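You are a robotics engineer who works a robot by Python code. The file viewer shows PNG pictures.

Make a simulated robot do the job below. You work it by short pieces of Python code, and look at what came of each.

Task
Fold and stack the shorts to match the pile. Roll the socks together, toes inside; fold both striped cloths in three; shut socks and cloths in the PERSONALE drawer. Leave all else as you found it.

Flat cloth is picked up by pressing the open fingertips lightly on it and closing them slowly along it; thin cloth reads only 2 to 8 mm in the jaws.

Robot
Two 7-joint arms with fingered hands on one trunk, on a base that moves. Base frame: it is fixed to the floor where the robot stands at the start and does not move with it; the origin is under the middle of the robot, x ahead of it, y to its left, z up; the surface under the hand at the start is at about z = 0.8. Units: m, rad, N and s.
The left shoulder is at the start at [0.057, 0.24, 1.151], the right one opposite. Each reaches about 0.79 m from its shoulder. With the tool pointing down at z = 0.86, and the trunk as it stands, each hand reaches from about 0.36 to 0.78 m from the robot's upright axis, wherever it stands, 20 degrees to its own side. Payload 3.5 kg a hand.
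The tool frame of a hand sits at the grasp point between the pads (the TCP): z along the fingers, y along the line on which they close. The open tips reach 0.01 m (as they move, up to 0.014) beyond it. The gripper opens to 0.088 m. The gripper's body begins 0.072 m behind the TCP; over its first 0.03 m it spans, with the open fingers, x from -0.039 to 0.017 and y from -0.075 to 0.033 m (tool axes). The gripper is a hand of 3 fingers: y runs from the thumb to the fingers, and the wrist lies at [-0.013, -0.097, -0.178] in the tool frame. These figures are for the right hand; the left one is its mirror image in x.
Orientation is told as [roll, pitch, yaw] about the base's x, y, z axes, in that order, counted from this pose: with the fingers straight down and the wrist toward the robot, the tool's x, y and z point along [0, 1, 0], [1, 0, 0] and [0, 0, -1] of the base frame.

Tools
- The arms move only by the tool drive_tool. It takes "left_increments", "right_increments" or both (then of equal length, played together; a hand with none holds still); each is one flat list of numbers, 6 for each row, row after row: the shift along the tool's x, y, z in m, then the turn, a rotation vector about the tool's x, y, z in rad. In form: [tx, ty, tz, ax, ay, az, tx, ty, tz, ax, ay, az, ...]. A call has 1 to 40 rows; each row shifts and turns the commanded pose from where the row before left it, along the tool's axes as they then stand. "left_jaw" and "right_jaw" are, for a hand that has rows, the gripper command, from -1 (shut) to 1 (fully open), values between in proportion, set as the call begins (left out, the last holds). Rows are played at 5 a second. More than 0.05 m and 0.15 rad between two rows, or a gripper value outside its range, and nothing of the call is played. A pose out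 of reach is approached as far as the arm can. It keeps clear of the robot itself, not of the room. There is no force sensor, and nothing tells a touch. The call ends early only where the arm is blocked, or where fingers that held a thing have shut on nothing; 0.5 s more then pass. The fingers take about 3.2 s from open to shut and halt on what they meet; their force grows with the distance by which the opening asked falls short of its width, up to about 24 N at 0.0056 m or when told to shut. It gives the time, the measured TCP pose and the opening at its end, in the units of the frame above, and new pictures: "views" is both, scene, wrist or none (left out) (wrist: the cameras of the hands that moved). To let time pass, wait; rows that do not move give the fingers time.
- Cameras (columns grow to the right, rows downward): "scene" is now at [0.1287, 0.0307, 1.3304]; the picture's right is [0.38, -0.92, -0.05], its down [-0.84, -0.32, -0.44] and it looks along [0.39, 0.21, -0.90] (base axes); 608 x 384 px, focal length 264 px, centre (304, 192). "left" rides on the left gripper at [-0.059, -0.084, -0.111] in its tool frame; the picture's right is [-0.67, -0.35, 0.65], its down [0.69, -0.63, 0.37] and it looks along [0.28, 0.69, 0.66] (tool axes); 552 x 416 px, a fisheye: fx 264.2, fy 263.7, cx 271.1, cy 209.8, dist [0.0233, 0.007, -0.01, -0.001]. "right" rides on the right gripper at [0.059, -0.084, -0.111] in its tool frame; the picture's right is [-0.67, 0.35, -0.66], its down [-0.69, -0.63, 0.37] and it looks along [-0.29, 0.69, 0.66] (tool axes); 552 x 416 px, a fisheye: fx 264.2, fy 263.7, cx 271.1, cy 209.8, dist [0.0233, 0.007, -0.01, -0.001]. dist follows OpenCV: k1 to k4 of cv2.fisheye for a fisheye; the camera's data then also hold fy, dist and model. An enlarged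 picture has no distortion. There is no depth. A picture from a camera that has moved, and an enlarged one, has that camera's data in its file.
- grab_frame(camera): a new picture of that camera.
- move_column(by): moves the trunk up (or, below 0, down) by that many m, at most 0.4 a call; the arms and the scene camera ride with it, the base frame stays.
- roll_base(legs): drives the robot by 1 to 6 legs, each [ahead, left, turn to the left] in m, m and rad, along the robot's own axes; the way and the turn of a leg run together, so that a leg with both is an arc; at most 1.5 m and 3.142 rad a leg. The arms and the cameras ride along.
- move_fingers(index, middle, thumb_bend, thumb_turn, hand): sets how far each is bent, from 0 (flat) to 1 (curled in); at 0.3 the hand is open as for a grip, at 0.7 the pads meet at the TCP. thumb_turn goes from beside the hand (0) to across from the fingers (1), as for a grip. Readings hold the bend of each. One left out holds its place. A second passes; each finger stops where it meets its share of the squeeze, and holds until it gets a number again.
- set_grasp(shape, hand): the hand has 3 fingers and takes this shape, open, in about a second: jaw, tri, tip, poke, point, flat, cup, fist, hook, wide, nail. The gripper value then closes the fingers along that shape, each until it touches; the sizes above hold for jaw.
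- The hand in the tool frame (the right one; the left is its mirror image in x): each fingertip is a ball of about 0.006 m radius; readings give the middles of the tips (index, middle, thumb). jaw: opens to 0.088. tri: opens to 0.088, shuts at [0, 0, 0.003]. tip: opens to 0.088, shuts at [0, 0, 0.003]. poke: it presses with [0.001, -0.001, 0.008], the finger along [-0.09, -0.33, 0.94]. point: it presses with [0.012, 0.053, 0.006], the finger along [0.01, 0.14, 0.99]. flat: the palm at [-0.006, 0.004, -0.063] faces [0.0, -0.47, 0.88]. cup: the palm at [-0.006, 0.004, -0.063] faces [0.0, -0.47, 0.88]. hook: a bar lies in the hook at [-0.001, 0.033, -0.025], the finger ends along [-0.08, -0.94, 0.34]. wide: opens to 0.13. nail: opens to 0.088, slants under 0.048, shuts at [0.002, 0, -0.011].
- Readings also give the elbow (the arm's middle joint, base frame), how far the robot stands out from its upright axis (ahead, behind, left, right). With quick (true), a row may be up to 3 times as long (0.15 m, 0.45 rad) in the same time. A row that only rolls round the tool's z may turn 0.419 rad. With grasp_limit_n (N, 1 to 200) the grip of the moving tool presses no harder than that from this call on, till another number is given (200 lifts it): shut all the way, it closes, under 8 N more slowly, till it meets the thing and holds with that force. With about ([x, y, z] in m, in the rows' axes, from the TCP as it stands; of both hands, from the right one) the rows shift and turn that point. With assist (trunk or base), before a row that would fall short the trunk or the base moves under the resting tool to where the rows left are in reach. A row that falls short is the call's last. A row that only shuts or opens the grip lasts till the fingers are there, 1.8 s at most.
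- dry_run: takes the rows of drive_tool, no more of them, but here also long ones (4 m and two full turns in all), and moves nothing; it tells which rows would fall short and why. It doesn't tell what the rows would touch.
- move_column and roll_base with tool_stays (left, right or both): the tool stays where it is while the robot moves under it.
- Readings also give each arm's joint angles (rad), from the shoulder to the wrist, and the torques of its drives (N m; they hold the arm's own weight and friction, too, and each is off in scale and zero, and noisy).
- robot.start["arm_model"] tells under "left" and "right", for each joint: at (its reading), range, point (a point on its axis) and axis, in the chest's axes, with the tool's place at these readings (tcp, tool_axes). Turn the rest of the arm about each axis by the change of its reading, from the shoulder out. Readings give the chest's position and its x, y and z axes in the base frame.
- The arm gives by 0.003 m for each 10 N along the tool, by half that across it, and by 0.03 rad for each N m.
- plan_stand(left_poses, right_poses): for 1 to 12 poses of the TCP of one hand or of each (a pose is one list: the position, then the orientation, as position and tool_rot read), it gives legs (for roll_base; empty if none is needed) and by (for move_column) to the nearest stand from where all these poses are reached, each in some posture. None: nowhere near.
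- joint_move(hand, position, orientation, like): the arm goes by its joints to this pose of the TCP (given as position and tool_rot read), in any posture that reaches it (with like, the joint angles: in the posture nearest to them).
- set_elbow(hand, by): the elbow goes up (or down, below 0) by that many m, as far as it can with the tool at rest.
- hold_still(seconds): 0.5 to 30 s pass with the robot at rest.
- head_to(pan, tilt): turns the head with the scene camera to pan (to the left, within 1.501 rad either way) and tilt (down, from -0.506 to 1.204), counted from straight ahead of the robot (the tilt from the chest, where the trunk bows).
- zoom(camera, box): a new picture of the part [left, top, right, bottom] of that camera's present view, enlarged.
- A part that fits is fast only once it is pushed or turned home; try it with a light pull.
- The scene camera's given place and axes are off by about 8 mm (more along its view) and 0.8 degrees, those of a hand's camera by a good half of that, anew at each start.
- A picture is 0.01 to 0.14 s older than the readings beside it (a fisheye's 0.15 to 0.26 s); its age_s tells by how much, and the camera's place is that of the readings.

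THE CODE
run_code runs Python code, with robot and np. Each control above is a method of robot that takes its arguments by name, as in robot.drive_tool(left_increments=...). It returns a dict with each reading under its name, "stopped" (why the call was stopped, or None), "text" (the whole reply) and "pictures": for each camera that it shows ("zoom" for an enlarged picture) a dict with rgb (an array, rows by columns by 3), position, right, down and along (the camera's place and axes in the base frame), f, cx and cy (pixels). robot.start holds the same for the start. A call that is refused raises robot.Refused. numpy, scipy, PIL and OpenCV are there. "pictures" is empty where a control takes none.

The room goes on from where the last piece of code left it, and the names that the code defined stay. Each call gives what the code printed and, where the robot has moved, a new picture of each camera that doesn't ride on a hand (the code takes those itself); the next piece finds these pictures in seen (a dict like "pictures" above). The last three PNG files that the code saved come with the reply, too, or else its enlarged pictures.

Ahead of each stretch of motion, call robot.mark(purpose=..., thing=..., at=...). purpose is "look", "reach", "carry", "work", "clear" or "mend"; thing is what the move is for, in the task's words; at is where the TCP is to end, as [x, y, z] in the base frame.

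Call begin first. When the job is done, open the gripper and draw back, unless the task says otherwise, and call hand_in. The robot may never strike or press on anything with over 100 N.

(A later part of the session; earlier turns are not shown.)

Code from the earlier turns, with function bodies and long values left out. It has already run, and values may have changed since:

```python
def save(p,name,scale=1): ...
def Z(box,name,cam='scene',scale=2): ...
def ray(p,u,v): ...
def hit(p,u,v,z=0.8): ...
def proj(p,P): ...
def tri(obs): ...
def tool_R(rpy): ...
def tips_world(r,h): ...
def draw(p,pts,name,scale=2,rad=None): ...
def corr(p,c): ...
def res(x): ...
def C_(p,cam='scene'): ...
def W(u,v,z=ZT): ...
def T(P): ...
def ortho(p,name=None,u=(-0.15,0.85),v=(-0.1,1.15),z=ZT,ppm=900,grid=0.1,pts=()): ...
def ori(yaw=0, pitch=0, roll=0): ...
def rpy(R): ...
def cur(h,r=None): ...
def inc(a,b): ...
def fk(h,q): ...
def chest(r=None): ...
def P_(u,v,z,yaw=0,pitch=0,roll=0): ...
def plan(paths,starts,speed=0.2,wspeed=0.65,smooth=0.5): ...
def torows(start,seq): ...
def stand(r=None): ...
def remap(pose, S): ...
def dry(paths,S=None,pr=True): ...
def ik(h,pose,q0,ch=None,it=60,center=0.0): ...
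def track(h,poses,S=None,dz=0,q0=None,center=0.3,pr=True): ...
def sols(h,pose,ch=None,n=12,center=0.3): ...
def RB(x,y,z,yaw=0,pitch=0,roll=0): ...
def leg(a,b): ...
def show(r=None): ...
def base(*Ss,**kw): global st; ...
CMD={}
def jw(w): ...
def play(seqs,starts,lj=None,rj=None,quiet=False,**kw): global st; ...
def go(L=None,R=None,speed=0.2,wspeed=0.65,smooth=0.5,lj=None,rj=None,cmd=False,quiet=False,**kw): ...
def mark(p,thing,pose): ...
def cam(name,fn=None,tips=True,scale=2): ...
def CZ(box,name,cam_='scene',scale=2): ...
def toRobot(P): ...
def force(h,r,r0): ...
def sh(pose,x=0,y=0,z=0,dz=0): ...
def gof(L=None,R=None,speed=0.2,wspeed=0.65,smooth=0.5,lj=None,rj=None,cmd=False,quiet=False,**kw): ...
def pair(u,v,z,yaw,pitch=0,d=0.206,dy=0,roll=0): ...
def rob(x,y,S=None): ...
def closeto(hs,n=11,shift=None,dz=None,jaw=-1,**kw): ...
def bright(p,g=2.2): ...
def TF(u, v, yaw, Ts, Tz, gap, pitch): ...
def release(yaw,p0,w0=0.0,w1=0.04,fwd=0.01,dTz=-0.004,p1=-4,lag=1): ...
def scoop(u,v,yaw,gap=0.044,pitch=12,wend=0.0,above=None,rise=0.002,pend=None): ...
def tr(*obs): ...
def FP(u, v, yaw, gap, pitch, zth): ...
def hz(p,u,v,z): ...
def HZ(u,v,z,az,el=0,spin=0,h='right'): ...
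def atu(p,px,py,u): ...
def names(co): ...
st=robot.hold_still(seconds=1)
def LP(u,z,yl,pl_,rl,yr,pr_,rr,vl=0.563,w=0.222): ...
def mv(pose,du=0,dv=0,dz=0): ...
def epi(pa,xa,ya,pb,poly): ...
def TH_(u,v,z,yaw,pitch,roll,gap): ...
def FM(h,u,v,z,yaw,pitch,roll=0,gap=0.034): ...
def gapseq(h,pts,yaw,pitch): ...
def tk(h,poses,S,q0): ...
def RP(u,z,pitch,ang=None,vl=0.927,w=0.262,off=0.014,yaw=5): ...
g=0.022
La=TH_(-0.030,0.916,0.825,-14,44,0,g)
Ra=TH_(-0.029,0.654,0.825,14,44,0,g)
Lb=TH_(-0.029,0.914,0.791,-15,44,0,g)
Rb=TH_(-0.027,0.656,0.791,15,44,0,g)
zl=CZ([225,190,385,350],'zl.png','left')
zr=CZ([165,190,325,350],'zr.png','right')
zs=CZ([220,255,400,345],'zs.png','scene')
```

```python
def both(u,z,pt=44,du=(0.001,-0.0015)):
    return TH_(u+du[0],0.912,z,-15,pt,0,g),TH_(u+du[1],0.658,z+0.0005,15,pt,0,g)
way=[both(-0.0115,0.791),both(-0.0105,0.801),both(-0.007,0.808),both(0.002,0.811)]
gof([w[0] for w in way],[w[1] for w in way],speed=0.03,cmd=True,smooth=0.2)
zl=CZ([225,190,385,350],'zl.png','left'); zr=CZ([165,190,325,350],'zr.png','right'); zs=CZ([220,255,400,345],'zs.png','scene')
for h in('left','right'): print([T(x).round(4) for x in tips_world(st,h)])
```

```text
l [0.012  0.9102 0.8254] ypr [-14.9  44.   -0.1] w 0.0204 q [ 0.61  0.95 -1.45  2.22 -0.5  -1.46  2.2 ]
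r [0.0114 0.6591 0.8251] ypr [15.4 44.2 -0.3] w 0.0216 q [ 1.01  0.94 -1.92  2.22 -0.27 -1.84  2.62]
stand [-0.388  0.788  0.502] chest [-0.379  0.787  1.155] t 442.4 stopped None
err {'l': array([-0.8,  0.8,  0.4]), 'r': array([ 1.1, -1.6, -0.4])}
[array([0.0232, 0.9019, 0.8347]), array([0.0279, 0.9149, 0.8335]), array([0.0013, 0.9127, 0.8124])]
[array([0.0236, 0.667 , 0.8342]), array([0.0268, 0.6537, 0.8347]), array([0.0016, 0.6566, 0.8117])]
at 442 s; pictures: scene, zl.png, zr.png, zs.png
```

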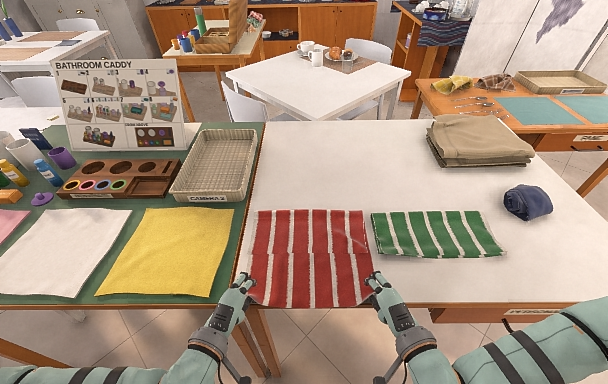

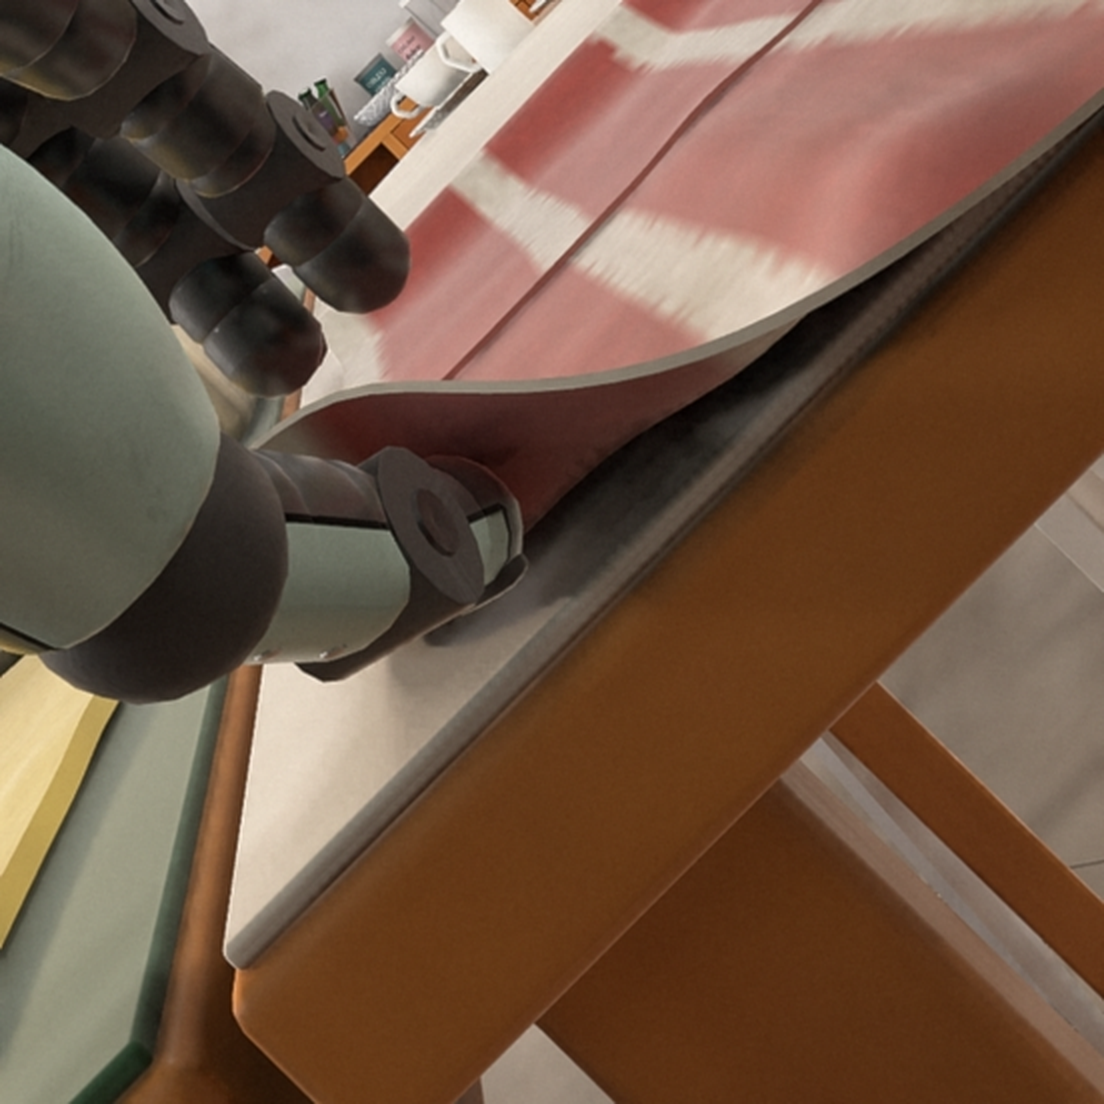

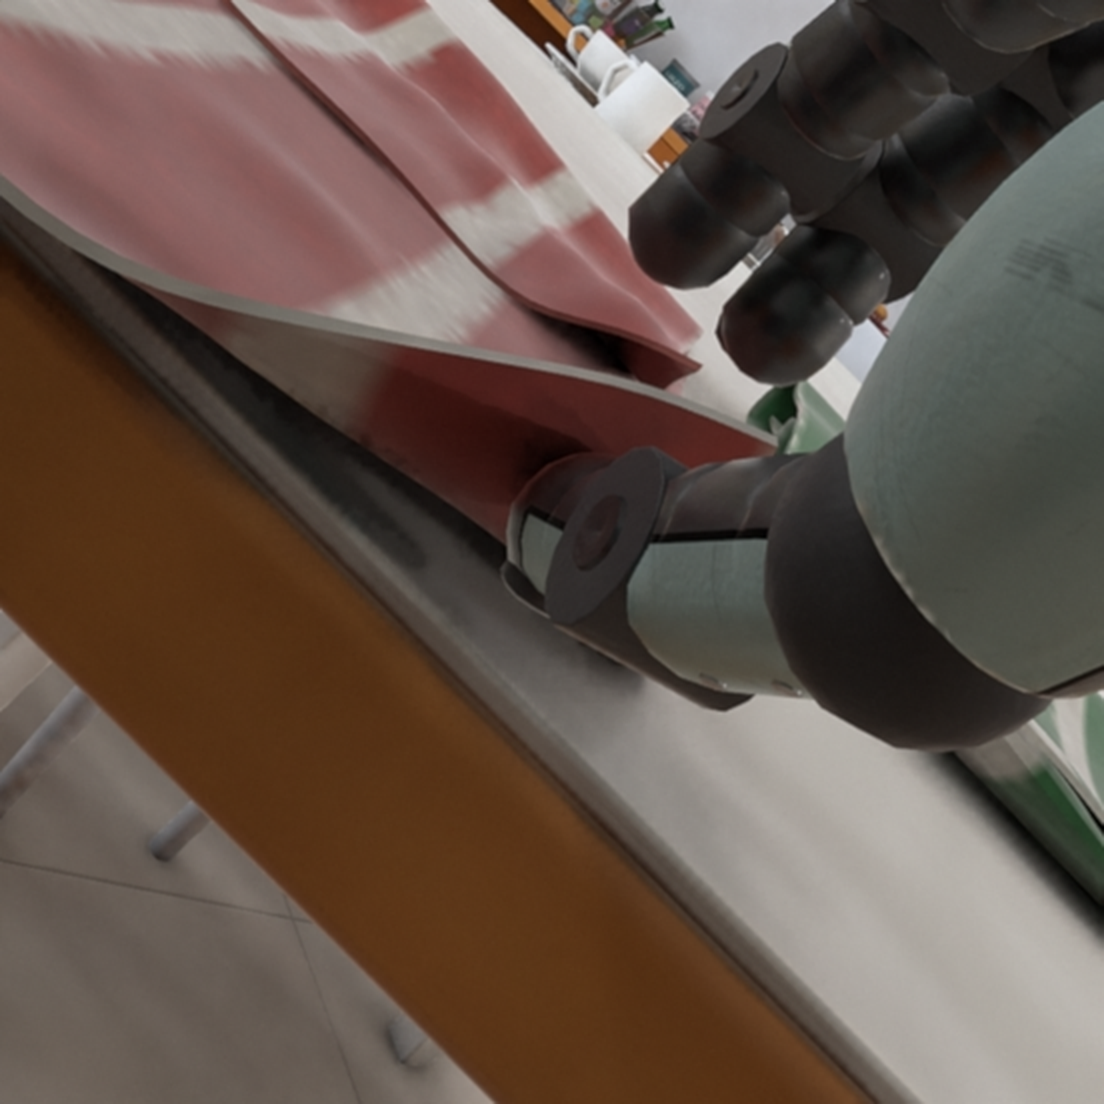

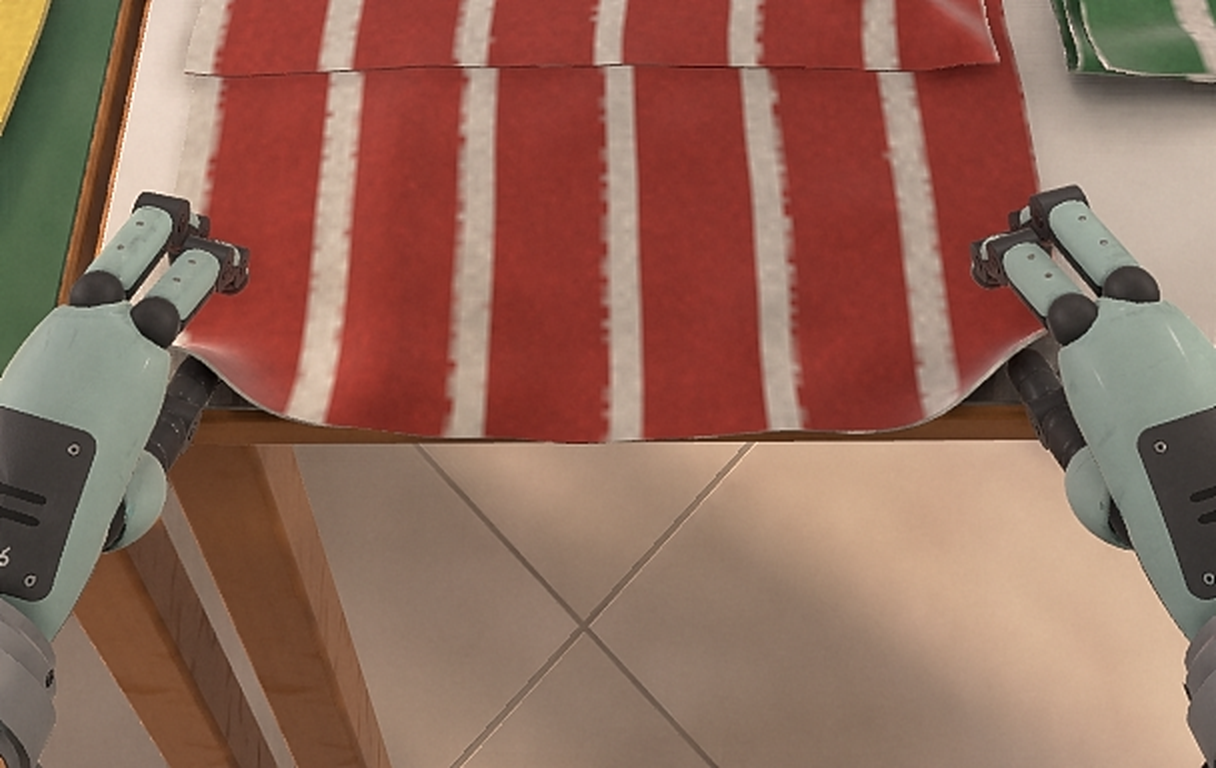

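```python
seqs={h:[sh(CMD[h],y=-min(0.008,0.0022*i),z=min(0.004,0.0015*i)) for i in range(1,7)] for h in ('left','right')}
play(seqs,dict(CMD),lj=-1,rj=-1,grasp_limit_n=8)
zl=CZ([225,190,385,350],'zl.png','left'); zr=CZ([165,190,325,350],'zr.png','right'); zs=CZ([220,255,400,345],'zs.png','scene')
```

```text
l [0.0086 0.9107 0.8162] ypr [-14.9  43.9  -0.1] w 0.0 q [ 0.6   0.94 -1.46  2.19 -0.53 -1.45  2.22]
r [0.0091 0.6583 0.8164] ypr [15.4 44.2 -0.3] w 0.0 q [ 0.99  0.93 -1.92  2.2  -0.29 -1.83  2.62]
stand [-0.388  0.788  0.502] chest [-0.379  0.787  1.155] t 444.1 stopped None
err {'l': array([-1.3,  0.5, -0.3]), 'r': array([ 1.6, -1.6, -0.6])}
at 444 s; pictures: scene, zl.png, zr.png, zs.png
```

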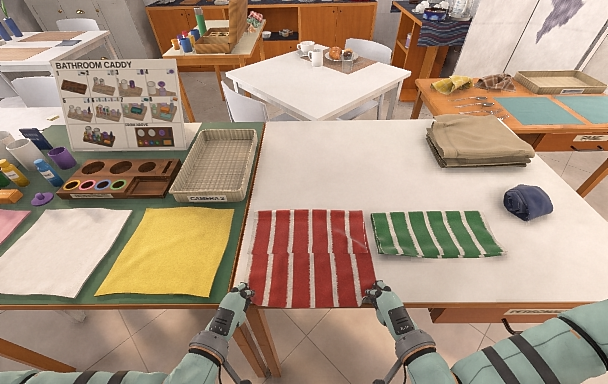

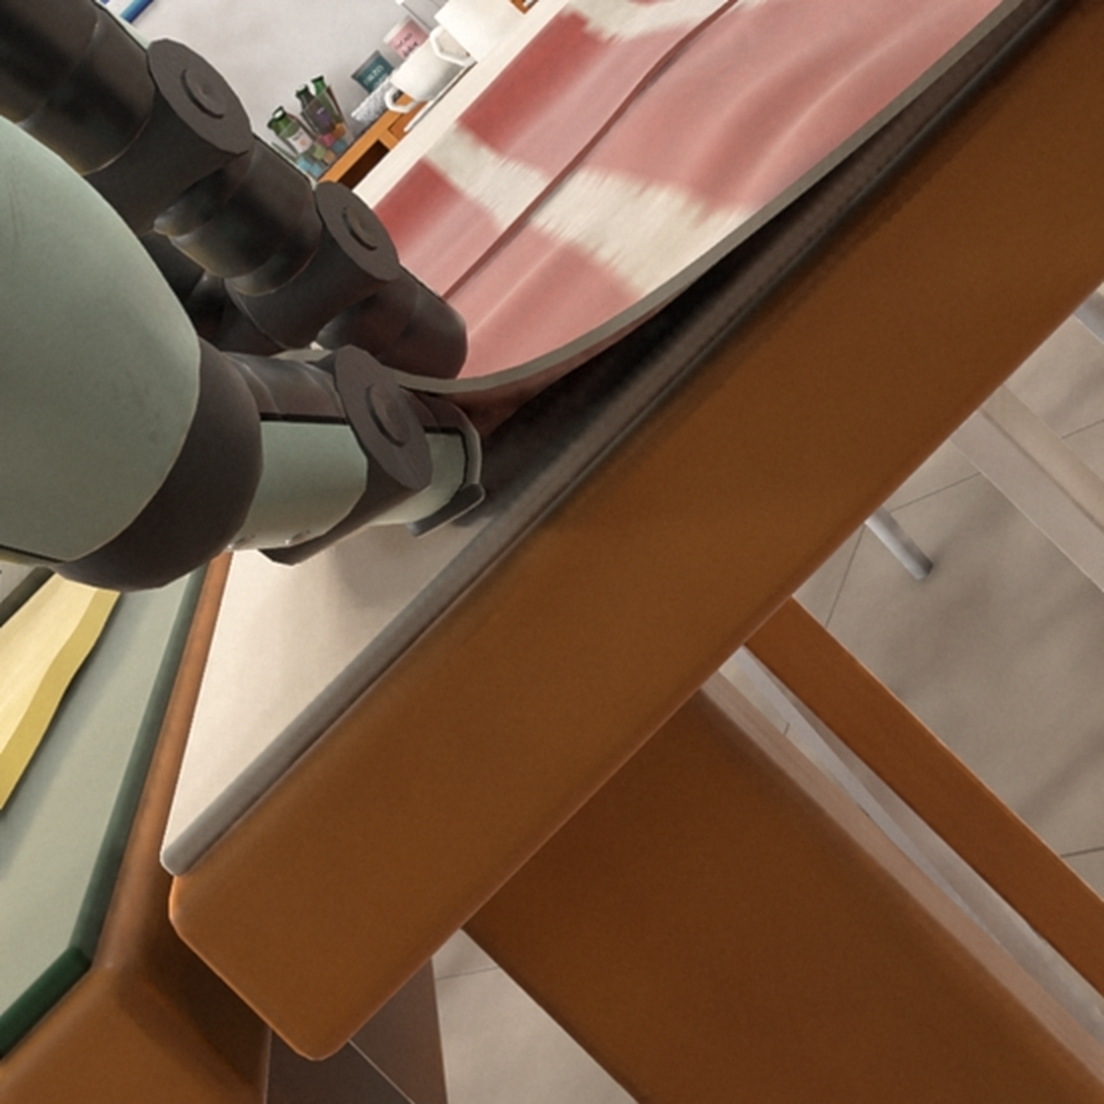

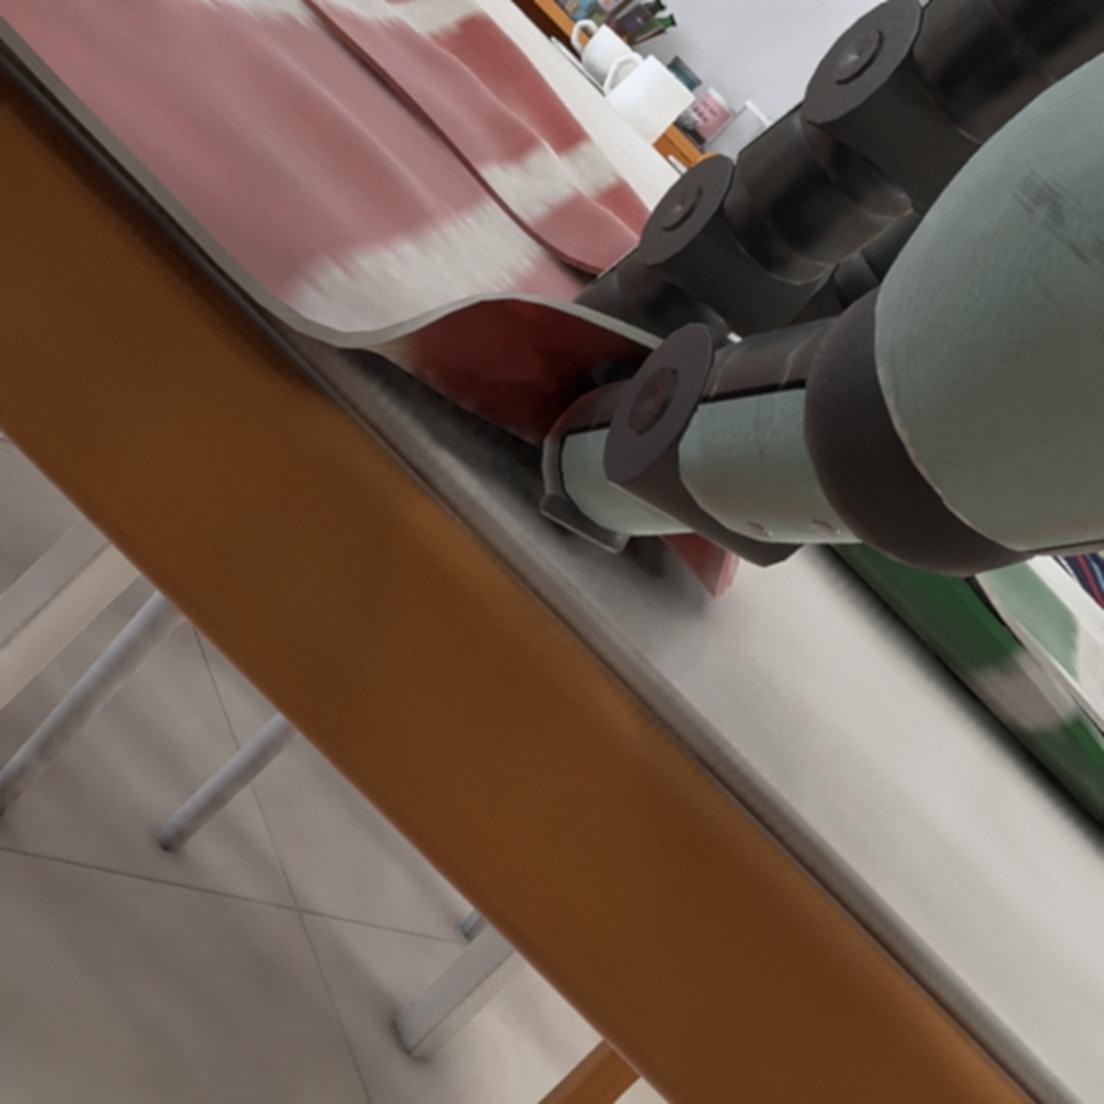

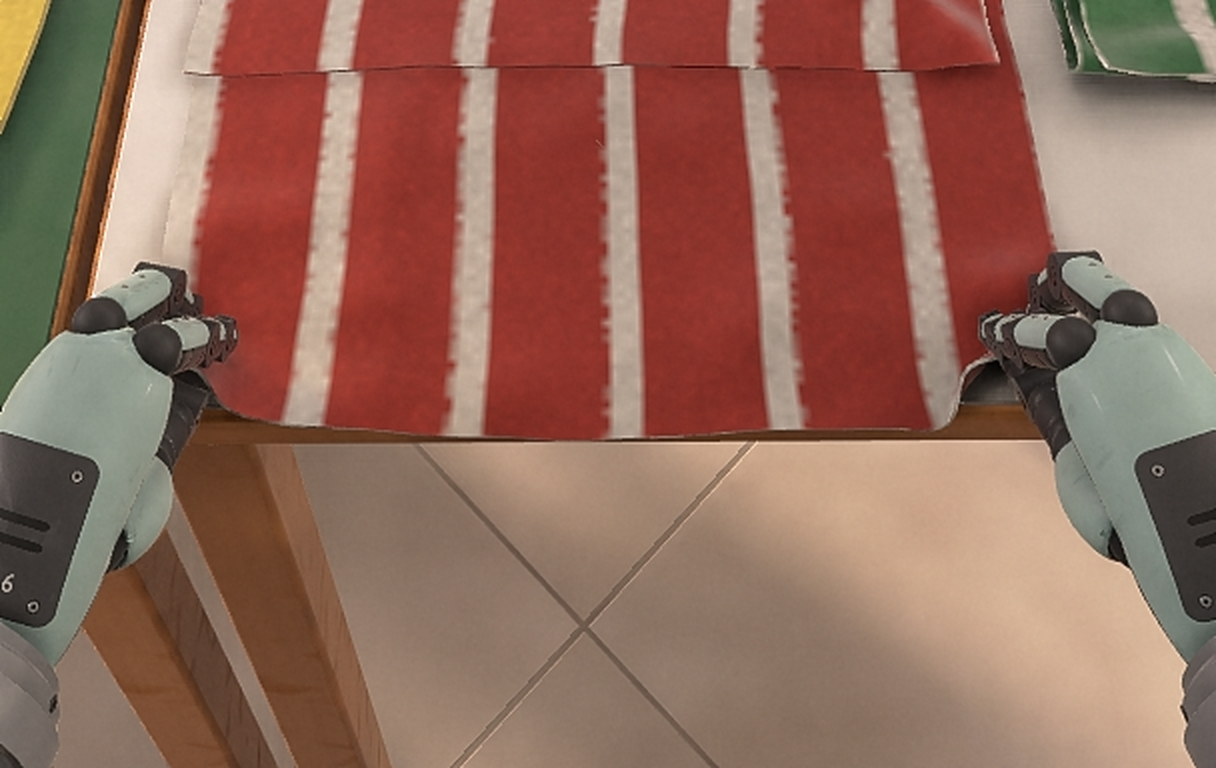

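```python
def SP(u,z,pt,yw,vl=0.917,w=0.259): return P_(u,vl,z,yw,pt),P_(u,vl-w,z,-yw,pt)
way=[SP(0.028,0.862,32,-11,0.914,0.257),SP(0.070,0.897,18,-6),SP(0.122,0.906,2,0),SP(0.180,0.884,-17,6),SP(0.212,0.850,-30,10)]
mark('work','red striped cloth: second fold',way[-1][1])
gof([w[0] for w in way],[w[1] for w in way],speed=0.11,cmd=True,smooth=0.5)
zs=CZ([225,180,395,300],'zs.png','scene'); pl=cam('left','l.png'); pr_=cam('right','r.png')
```

```text
l [0.2113 0.9175 0.8501] ypr [  9.6 -29.9  -0.3] w 0.0 q [ 1.31  0.49 -0.98  0.94  1.65 -1.75  1.34]
r [0.213  0.6581 0.8497] ypr [-10.  -30.   -0.4] w 0.0 q [ 1.52  0.59 -1.51  0.96  1.97 -1.44  1.29]
stand [-0.388  0.788  0.502] chest [-0.376  0.787  1.154] t 447.8 stopped None
err {'l': array([-0.7,  0.5,  0.1]), 'r': array([ 1. ,  0.1, -0.3])}
at 448 s; pictures: scene, zs.png, l.png, r.png
```

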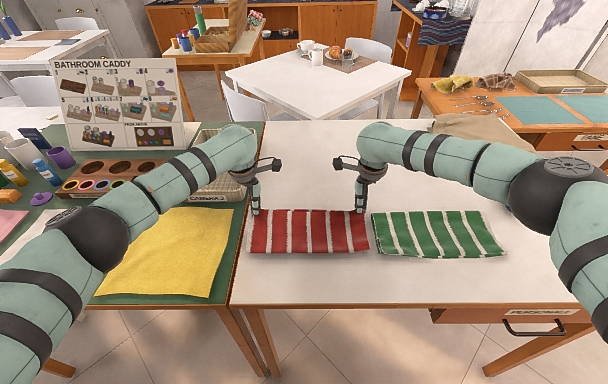

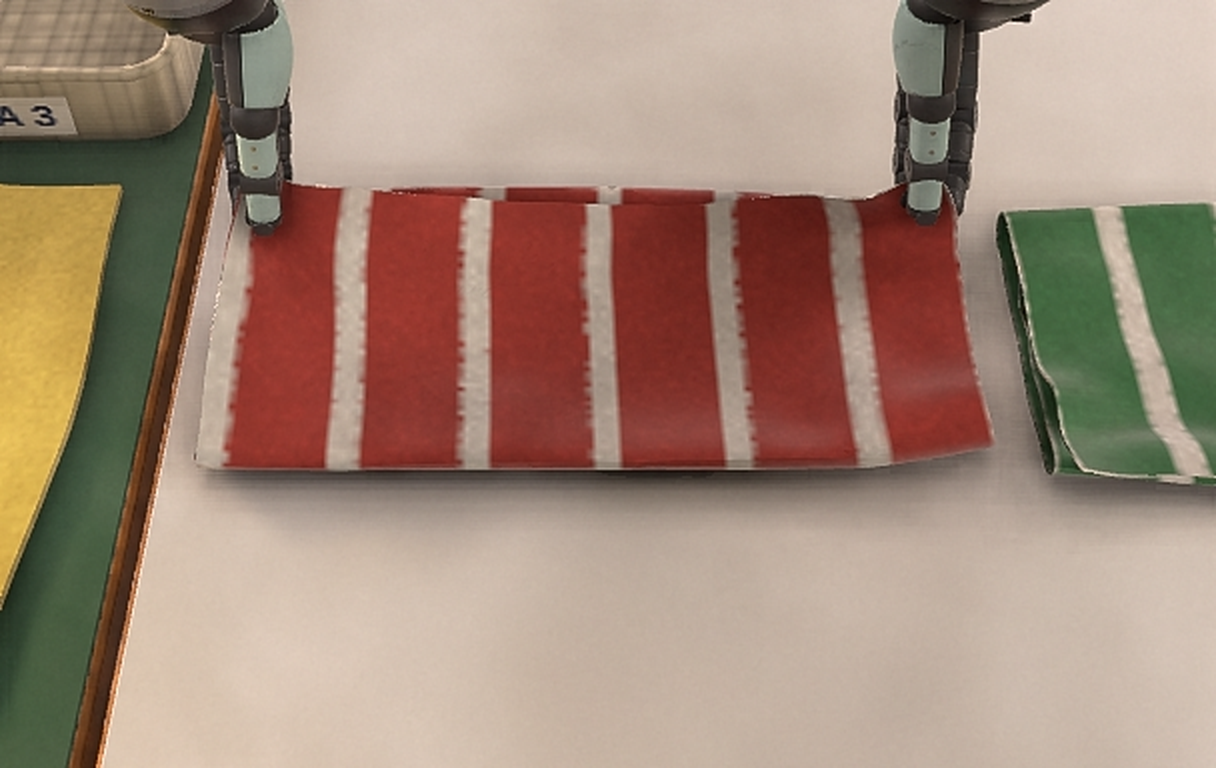

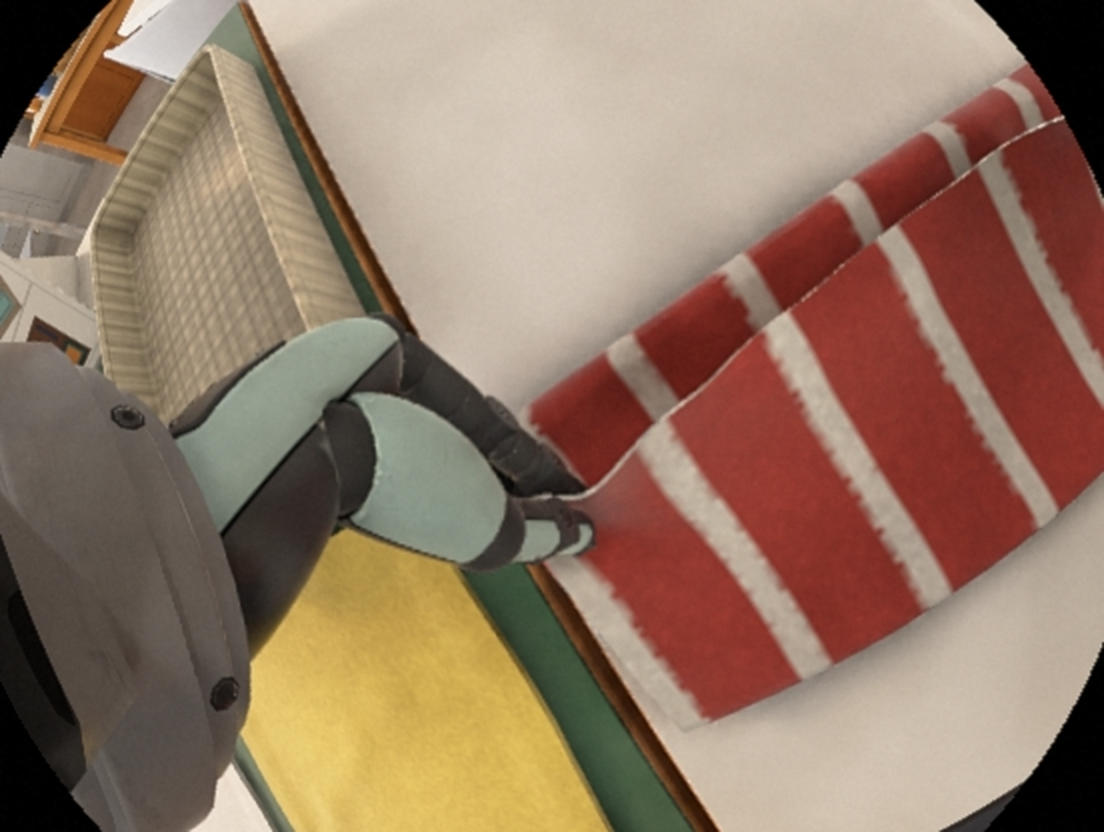

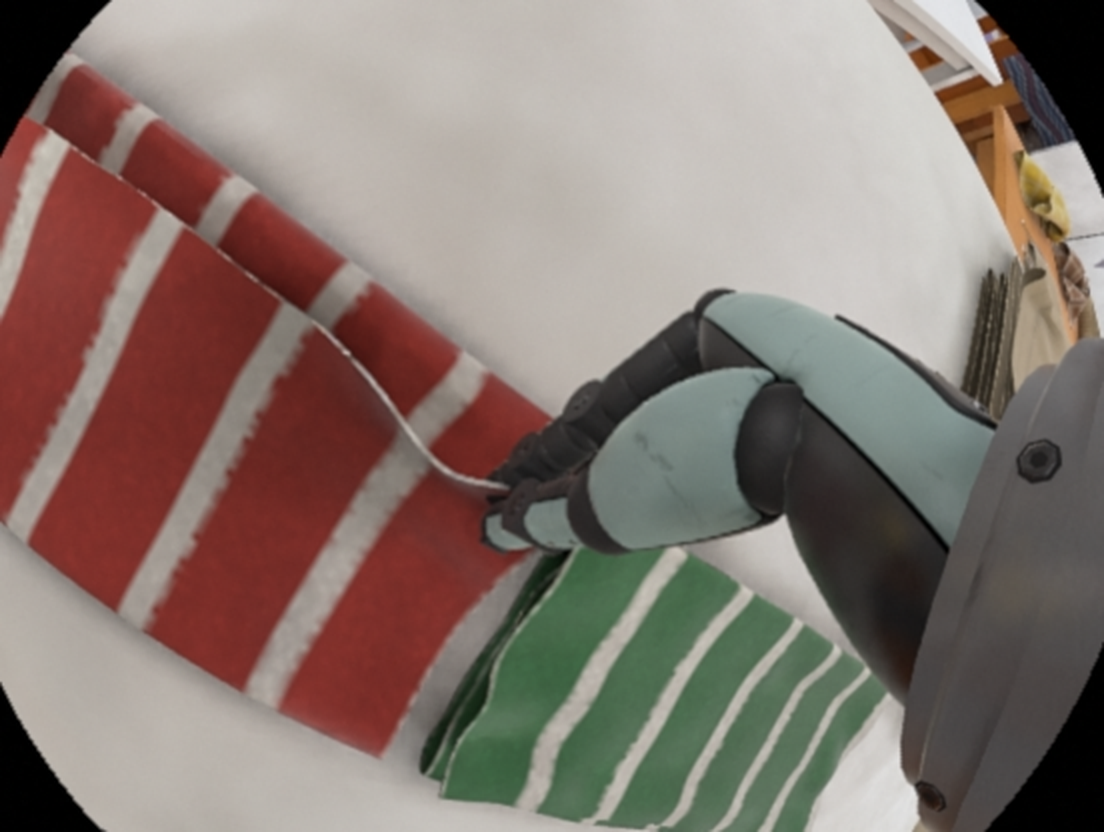

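```python
print([hz(zs,x,y,0.808) for x,y in [(197,465),(610,469),(993,445)]])
a,b=SP(0.227,0.826,-33,10,0.918,0.260)
mark('work','red striped cloth: second fold',b)
gof([a],[b],speed=0.05,smooth=0.4,cmd=True,quiet=True)
mark('clear','red striped cloth',P_(0.24,0.625,0.87))
seqs={h:[sh(CMD[h],y=-0.002*i) for i in range(1,4)] for h in ('left','right')}
play(seqs,dict(CMD),lj=jw(0.02),rj=jw(0.02),quiet=True)
L=[P_(0.232,0.937,0.832,10,-30),P_(0.244,0.950,0.842,8,-24),P_(0.240,0.945,0.875,0,-10)]
R=[P_(0.232,0.639,0.832,-10,-30),P_(0.244,0.622,0.842,-8,-24),P_(0.240,0.615,0.875,0,-10)]
gof(L,R,speed=0.06,cmd=True)
zs=CZ([225,180,395,300],'zs.png','scene'); pl=cam('left','l.png'); pr_=cam('right','r.png')
```

```text
[array([0.117, 0.938, 0.808]), array([0.115, 0.782, 0.808]), array([0.124, 0.638, 0.808])]
l [0.2391 0.9464 0.8743] ypr [ -0.1 -10.   -0.1] w 0.0216 q [ 1.24  0.69 -1.    1.27  1.35 -1.47  1.24]
r [0.2408 0.6144 0.8746] ypr [  0.3 -10.   -0.4] w 0.0204 q [ 1.54  0.83 -1.57  1.31  1.55 -1.1   1.27]
stand [-0.388  0.788  0.502] chest [-0.376  0.787  1.156] t 454.4 stopped None
err {'l': array([-0.9,  1.4, -0.7]), 'r': array([ 0.8, -0.6, -0.4])}
at 454 s; pictures: scene, zs.png, l.png, r.png
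```

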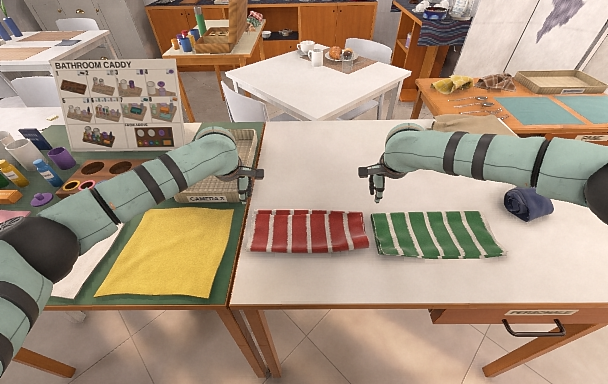

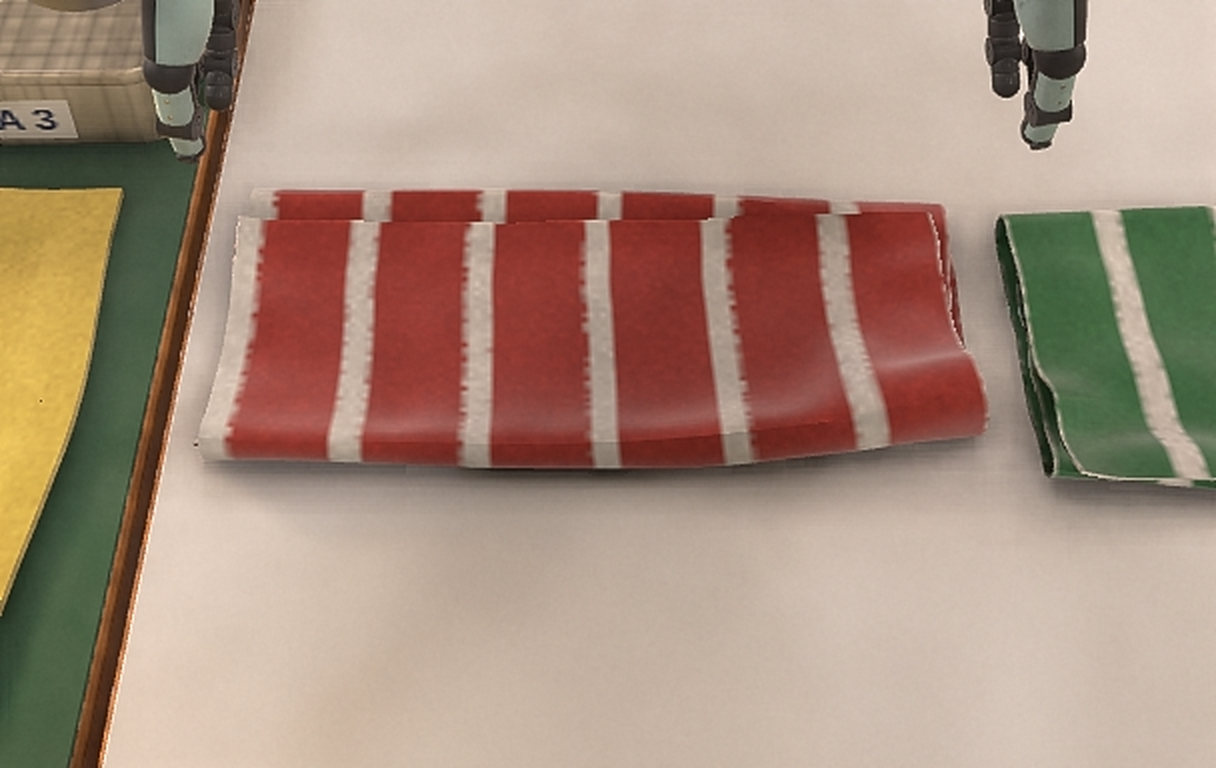

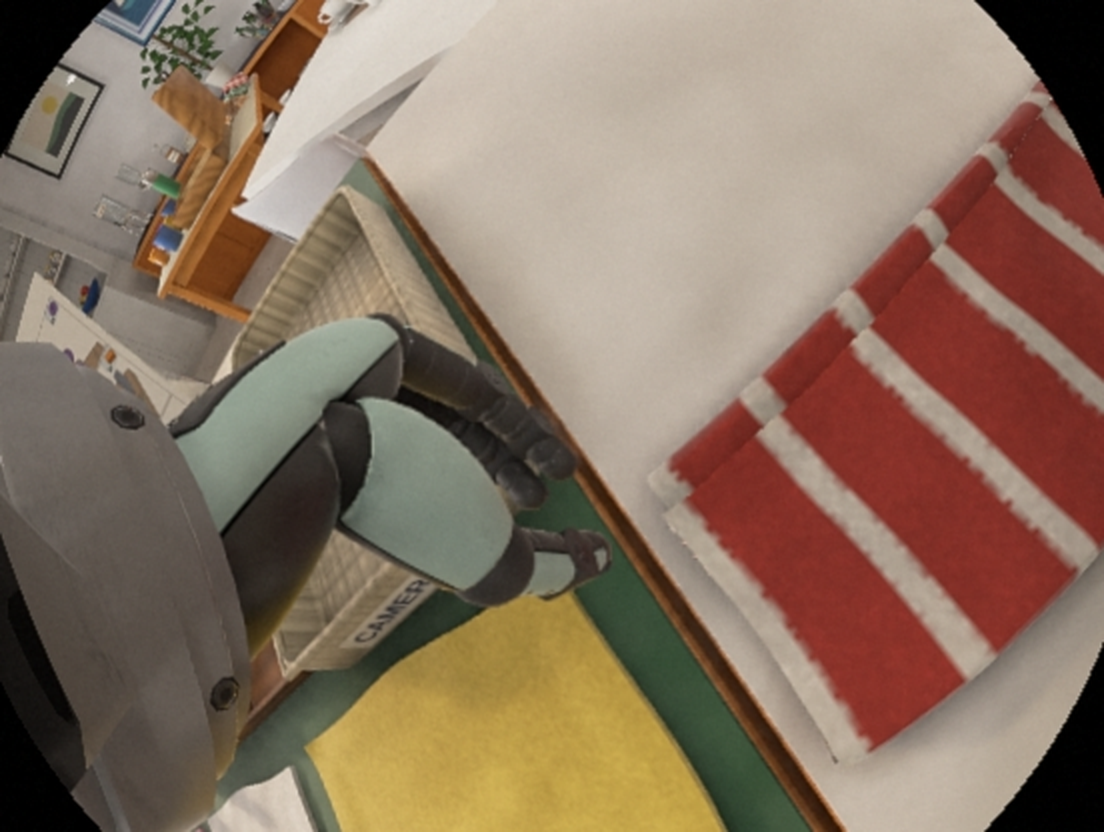

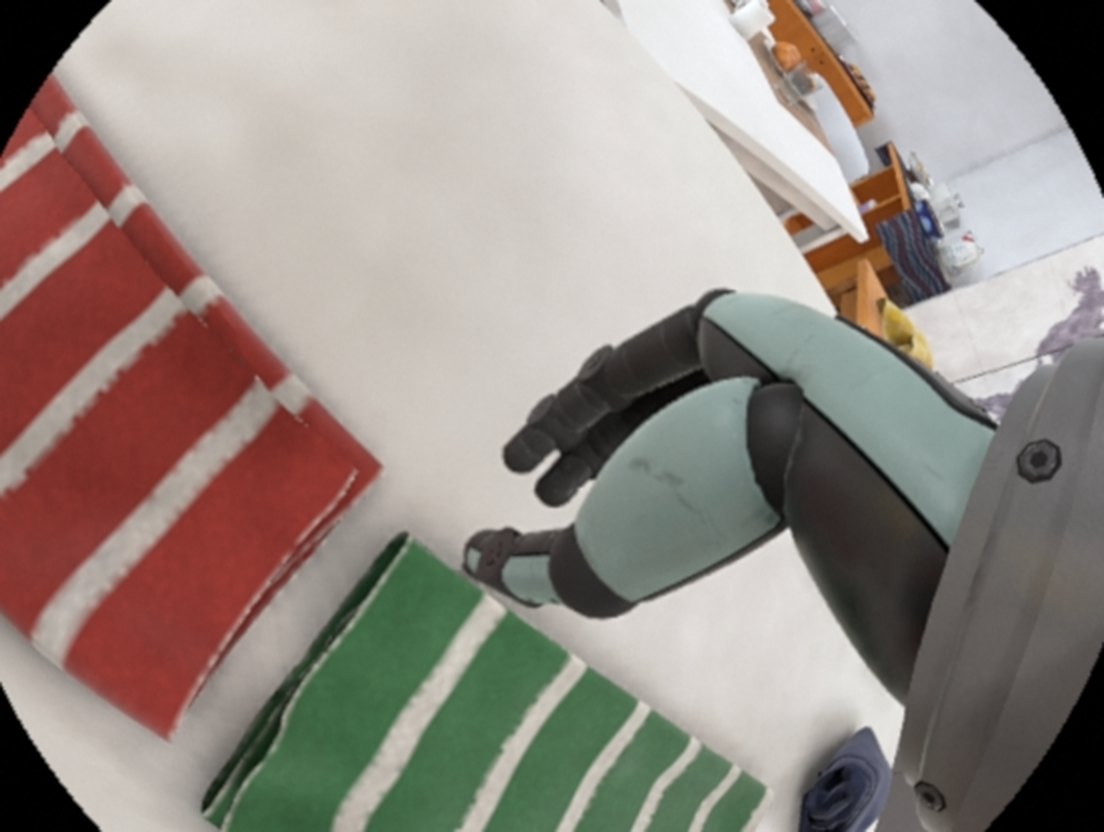

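```python
print('red',[hz(zs,x,y,z) for x,y,z in [(252,188,0.81),(945,204,0.808),(238,217,0.812),(930,212,0.81),(200,458,0.808),(988,430,0.812),(600,468,0.808)]])
zH0=CZ([470,290,590,350],'zh.png','scene')
zR0=CZ([490,172,566,232],'zr0.png','scene')
```

```text
red [array([0.257, 0.936, 0.81 ]), array([0.246, 0.637, 0.808]), array([0.239, 0.939, 0.812]), array([0.24 , 0.645, 0.81 ]), array([0.122, 0.938, 0.808]), array([0.13 , 0.639, 0.812]), array([0.116, 0.786, 0.808])]
at 454 s; pictures: zh.png, zr0.png
```

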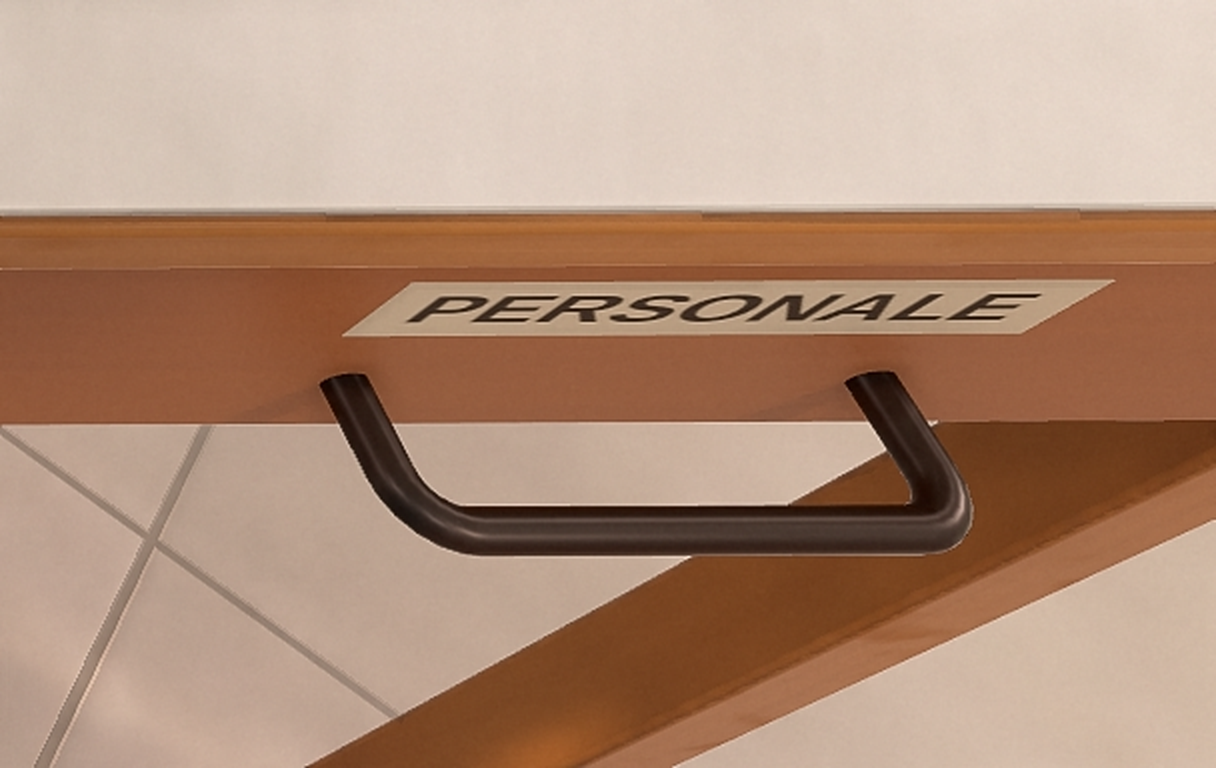

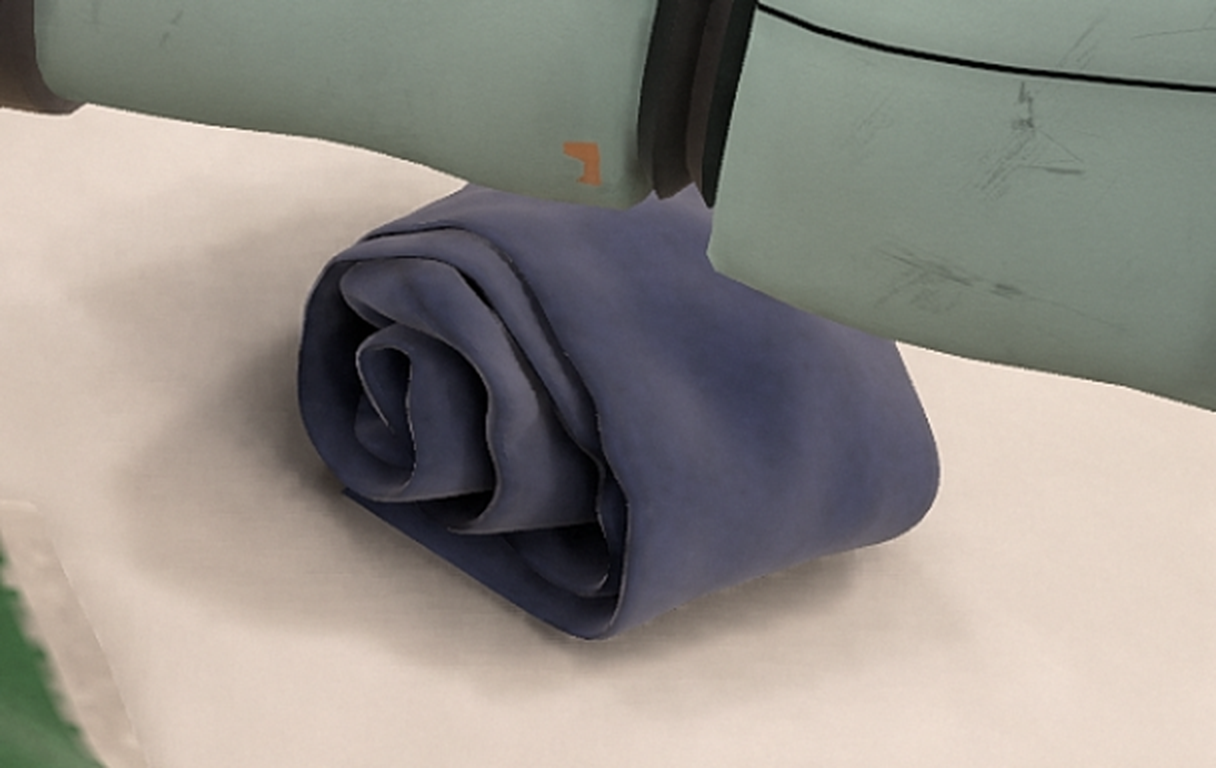

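```python
for x in (0.74,0.78,0.82,0.86):
    t=dry({'right':[P_(*rob(x,-0.2),0.81,0,12)]},pr=False); print(x,t[:330].replace('\n',' | '))
```

```text
0.74 every row is in reach
0.78 right hand would fall short: row 1 (row 1: the arm is stretched; short by 0.032 m and 0.07 rad; the last pose is in reach with the trunk moved by -0.1 m; with assist the robot looks for a place from which the rows are in reach)
0.82 right hand would fall short: row 1 (row 1: the arm is stretched; short by 0.081 m and 0.14 rad; the last pose is in reach with the trunk moved by -0.2 m; with assist the robot looks for a place from which the rows are in reach)
0.86 right hand would fall short: row 1 (row 1: the arm is stretched; short by 0.126 m and 0.209 rad; the last pose is in reach with the trunk moved by -0.15 m; with assist the robot looks for a place from which the rows are in reach)
at 454 s; pictures: scene
```

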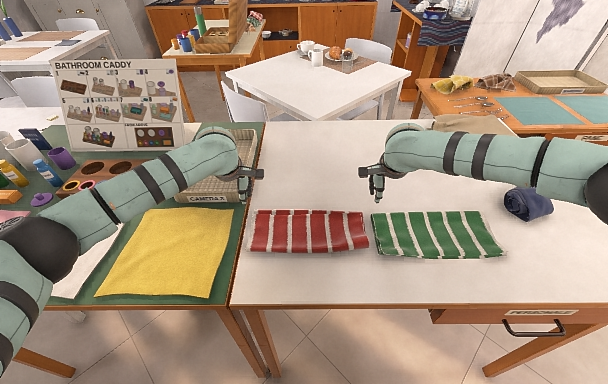

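```python
def D(paths,S): 
    t=dry(paths,S=S,pr=False); return 'ok' if 'every row' in t else t[:260].replace('\n',' | ')
for S in [(-0.33,0.22,0),(-0.33,0.30,0)]:
    print(S,D({'left':[P_(0.25,0.25,0.93,20,5),P_(0.275,0.195,0.81,25,0)]},S))
for S in [(-0.60,0.45,0),(-0.60,0.40,0),(-0.62,0.42,0)]:
    print(S,'pull',D({'right':[P_(-0.10,0.25,0.85,0,30),P_(-0.05,0.25,0.70,0,40),P_(-0.2,0.25,0.70,0,25),P_(-0.33,0.25,0.70,5,8)]},S))
    print(S,'pull2',D({'right':[P_(-0.10,0.25,0.85,0,30),P_(-0.05,0.25,0.70,0,40),P_(-0.2,0.25,0.70,0,35),P_(-0.35,0.25,0.70,0,25)]},S))
    print(S,'roll',D({'left':[P_(-0.15,0.40,0.9,0,5),P_(-0.20,0.30,0.85,-10,0),P_(-0.21,0.30,0.70,-10,-5)]},S))
    print(S,'green',D({'left':[P_(0.05,0.60,0.9,0,25),P_(0.115,0.60,0.815,-10,25),P_(-0.05,0.41,0.9,-5,10),P_(-0.2,0.41,0.71,-10,15)],'right':[P_(0.05,0.34,0.9,0,25),P_(0.115,0.34,0.815,10,25),P_(-0.05,0.15,0.9,5,10),P_(-0.2,0.15,0.71,10,15)]},S))
```

```text
(-0.33, 0.22, 0) ok
(-0.33, 0.3, 0) left hand would fall short: row 2 (row 2: the arm would meet the other arm; short by 0.068 m and 0.052 rad; the last pose is in reach with the trunk moved by -0.15 m; with assist the robot looks for a place from which the rows are in reach)
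(-0.6, 0.45, 0) pull ok
(-0.6, 0.45, 0) pull2 ok
(-0.6, 0.45, 0) roll ok
(-0.6, 0.45, 0) green ok
(-0.6, 0.4, 0) pull ok
(-0.6, 0.4, 0) pull2 right hand would fall short: row 4 (row 4: the arm would meet the robot's body; short by 0.021 m and 0.017 rad; the last pose is in reach with the trunk moved by -0.05 m; with assist the robot looks for a place from which the rows are in reach)
(-0.6, 0.4, 0) roll ok
(-0.6, 0.4, 0) green ok
(-0.62, 0.42, 0) pull ok
(-0.62, 0.42, 0) pull2 ok
(-0.62, 0.42, 0) roll ok
(-0.62, 0.42, 0) green ok
at 454 s; pictures: scene
```

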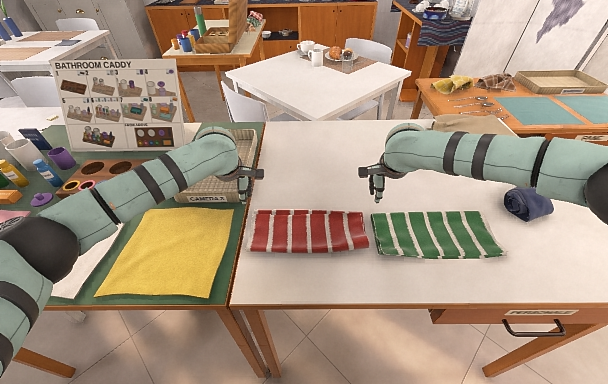

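```python
mark('reach','socks',P_(0.225,0.27,0.94))
gof([P_(*rob(0.565,0.045),0.94,18,6)],[P_(*rob(0.48,-0.27),0.93,0,32)],speed=0.2,lj=1,rj=jw(0.045),quiet=True)
base((-0.34,0.23,0))
st=robot.set_grasp(shape='wide',hand='left'); show()
ps=cam('scene','s.png'); pl=cam('left','l.png')
```

```text
l [0.2247 0.2674 0.9405] ypr [17.3  6.2  0.2] w 0.0878 q [ 1.35  0.54 -1.11  1.66  1.27 -2.08  2.26]
r [ 0.1385 -0.0455  0.9295] ypr [-0.6 32.3  0.2] w 0.0432 q [ 1.13  1.48 -1.52  2.39  0.2  -1.36  2.3 ]
stand [-0.342  0.224 -0.186] chest [-0.33   0.22   1.156] t 459.8 stopped None
l [0.2248 0.27   0.9403] ypr [17.3  6.1  0.1] w 0.127 q [ 1.35  0.54 -1.11  1.66  1.27 -2.08  2.26]
r [ 0.1387 -0.043   0.9299] ypr [-0.6 32.2  0.1] w 0.0432 q [ 1.13  1.48 -1.52  2.39  0.19 -1.36  2.3 ]
stand [-0.344  0.225 -0.3  ] chest [-0.33   0.225  1.156] t 460.7 stopped None
at 461 s; pictures: scene, s.png, l.png
```

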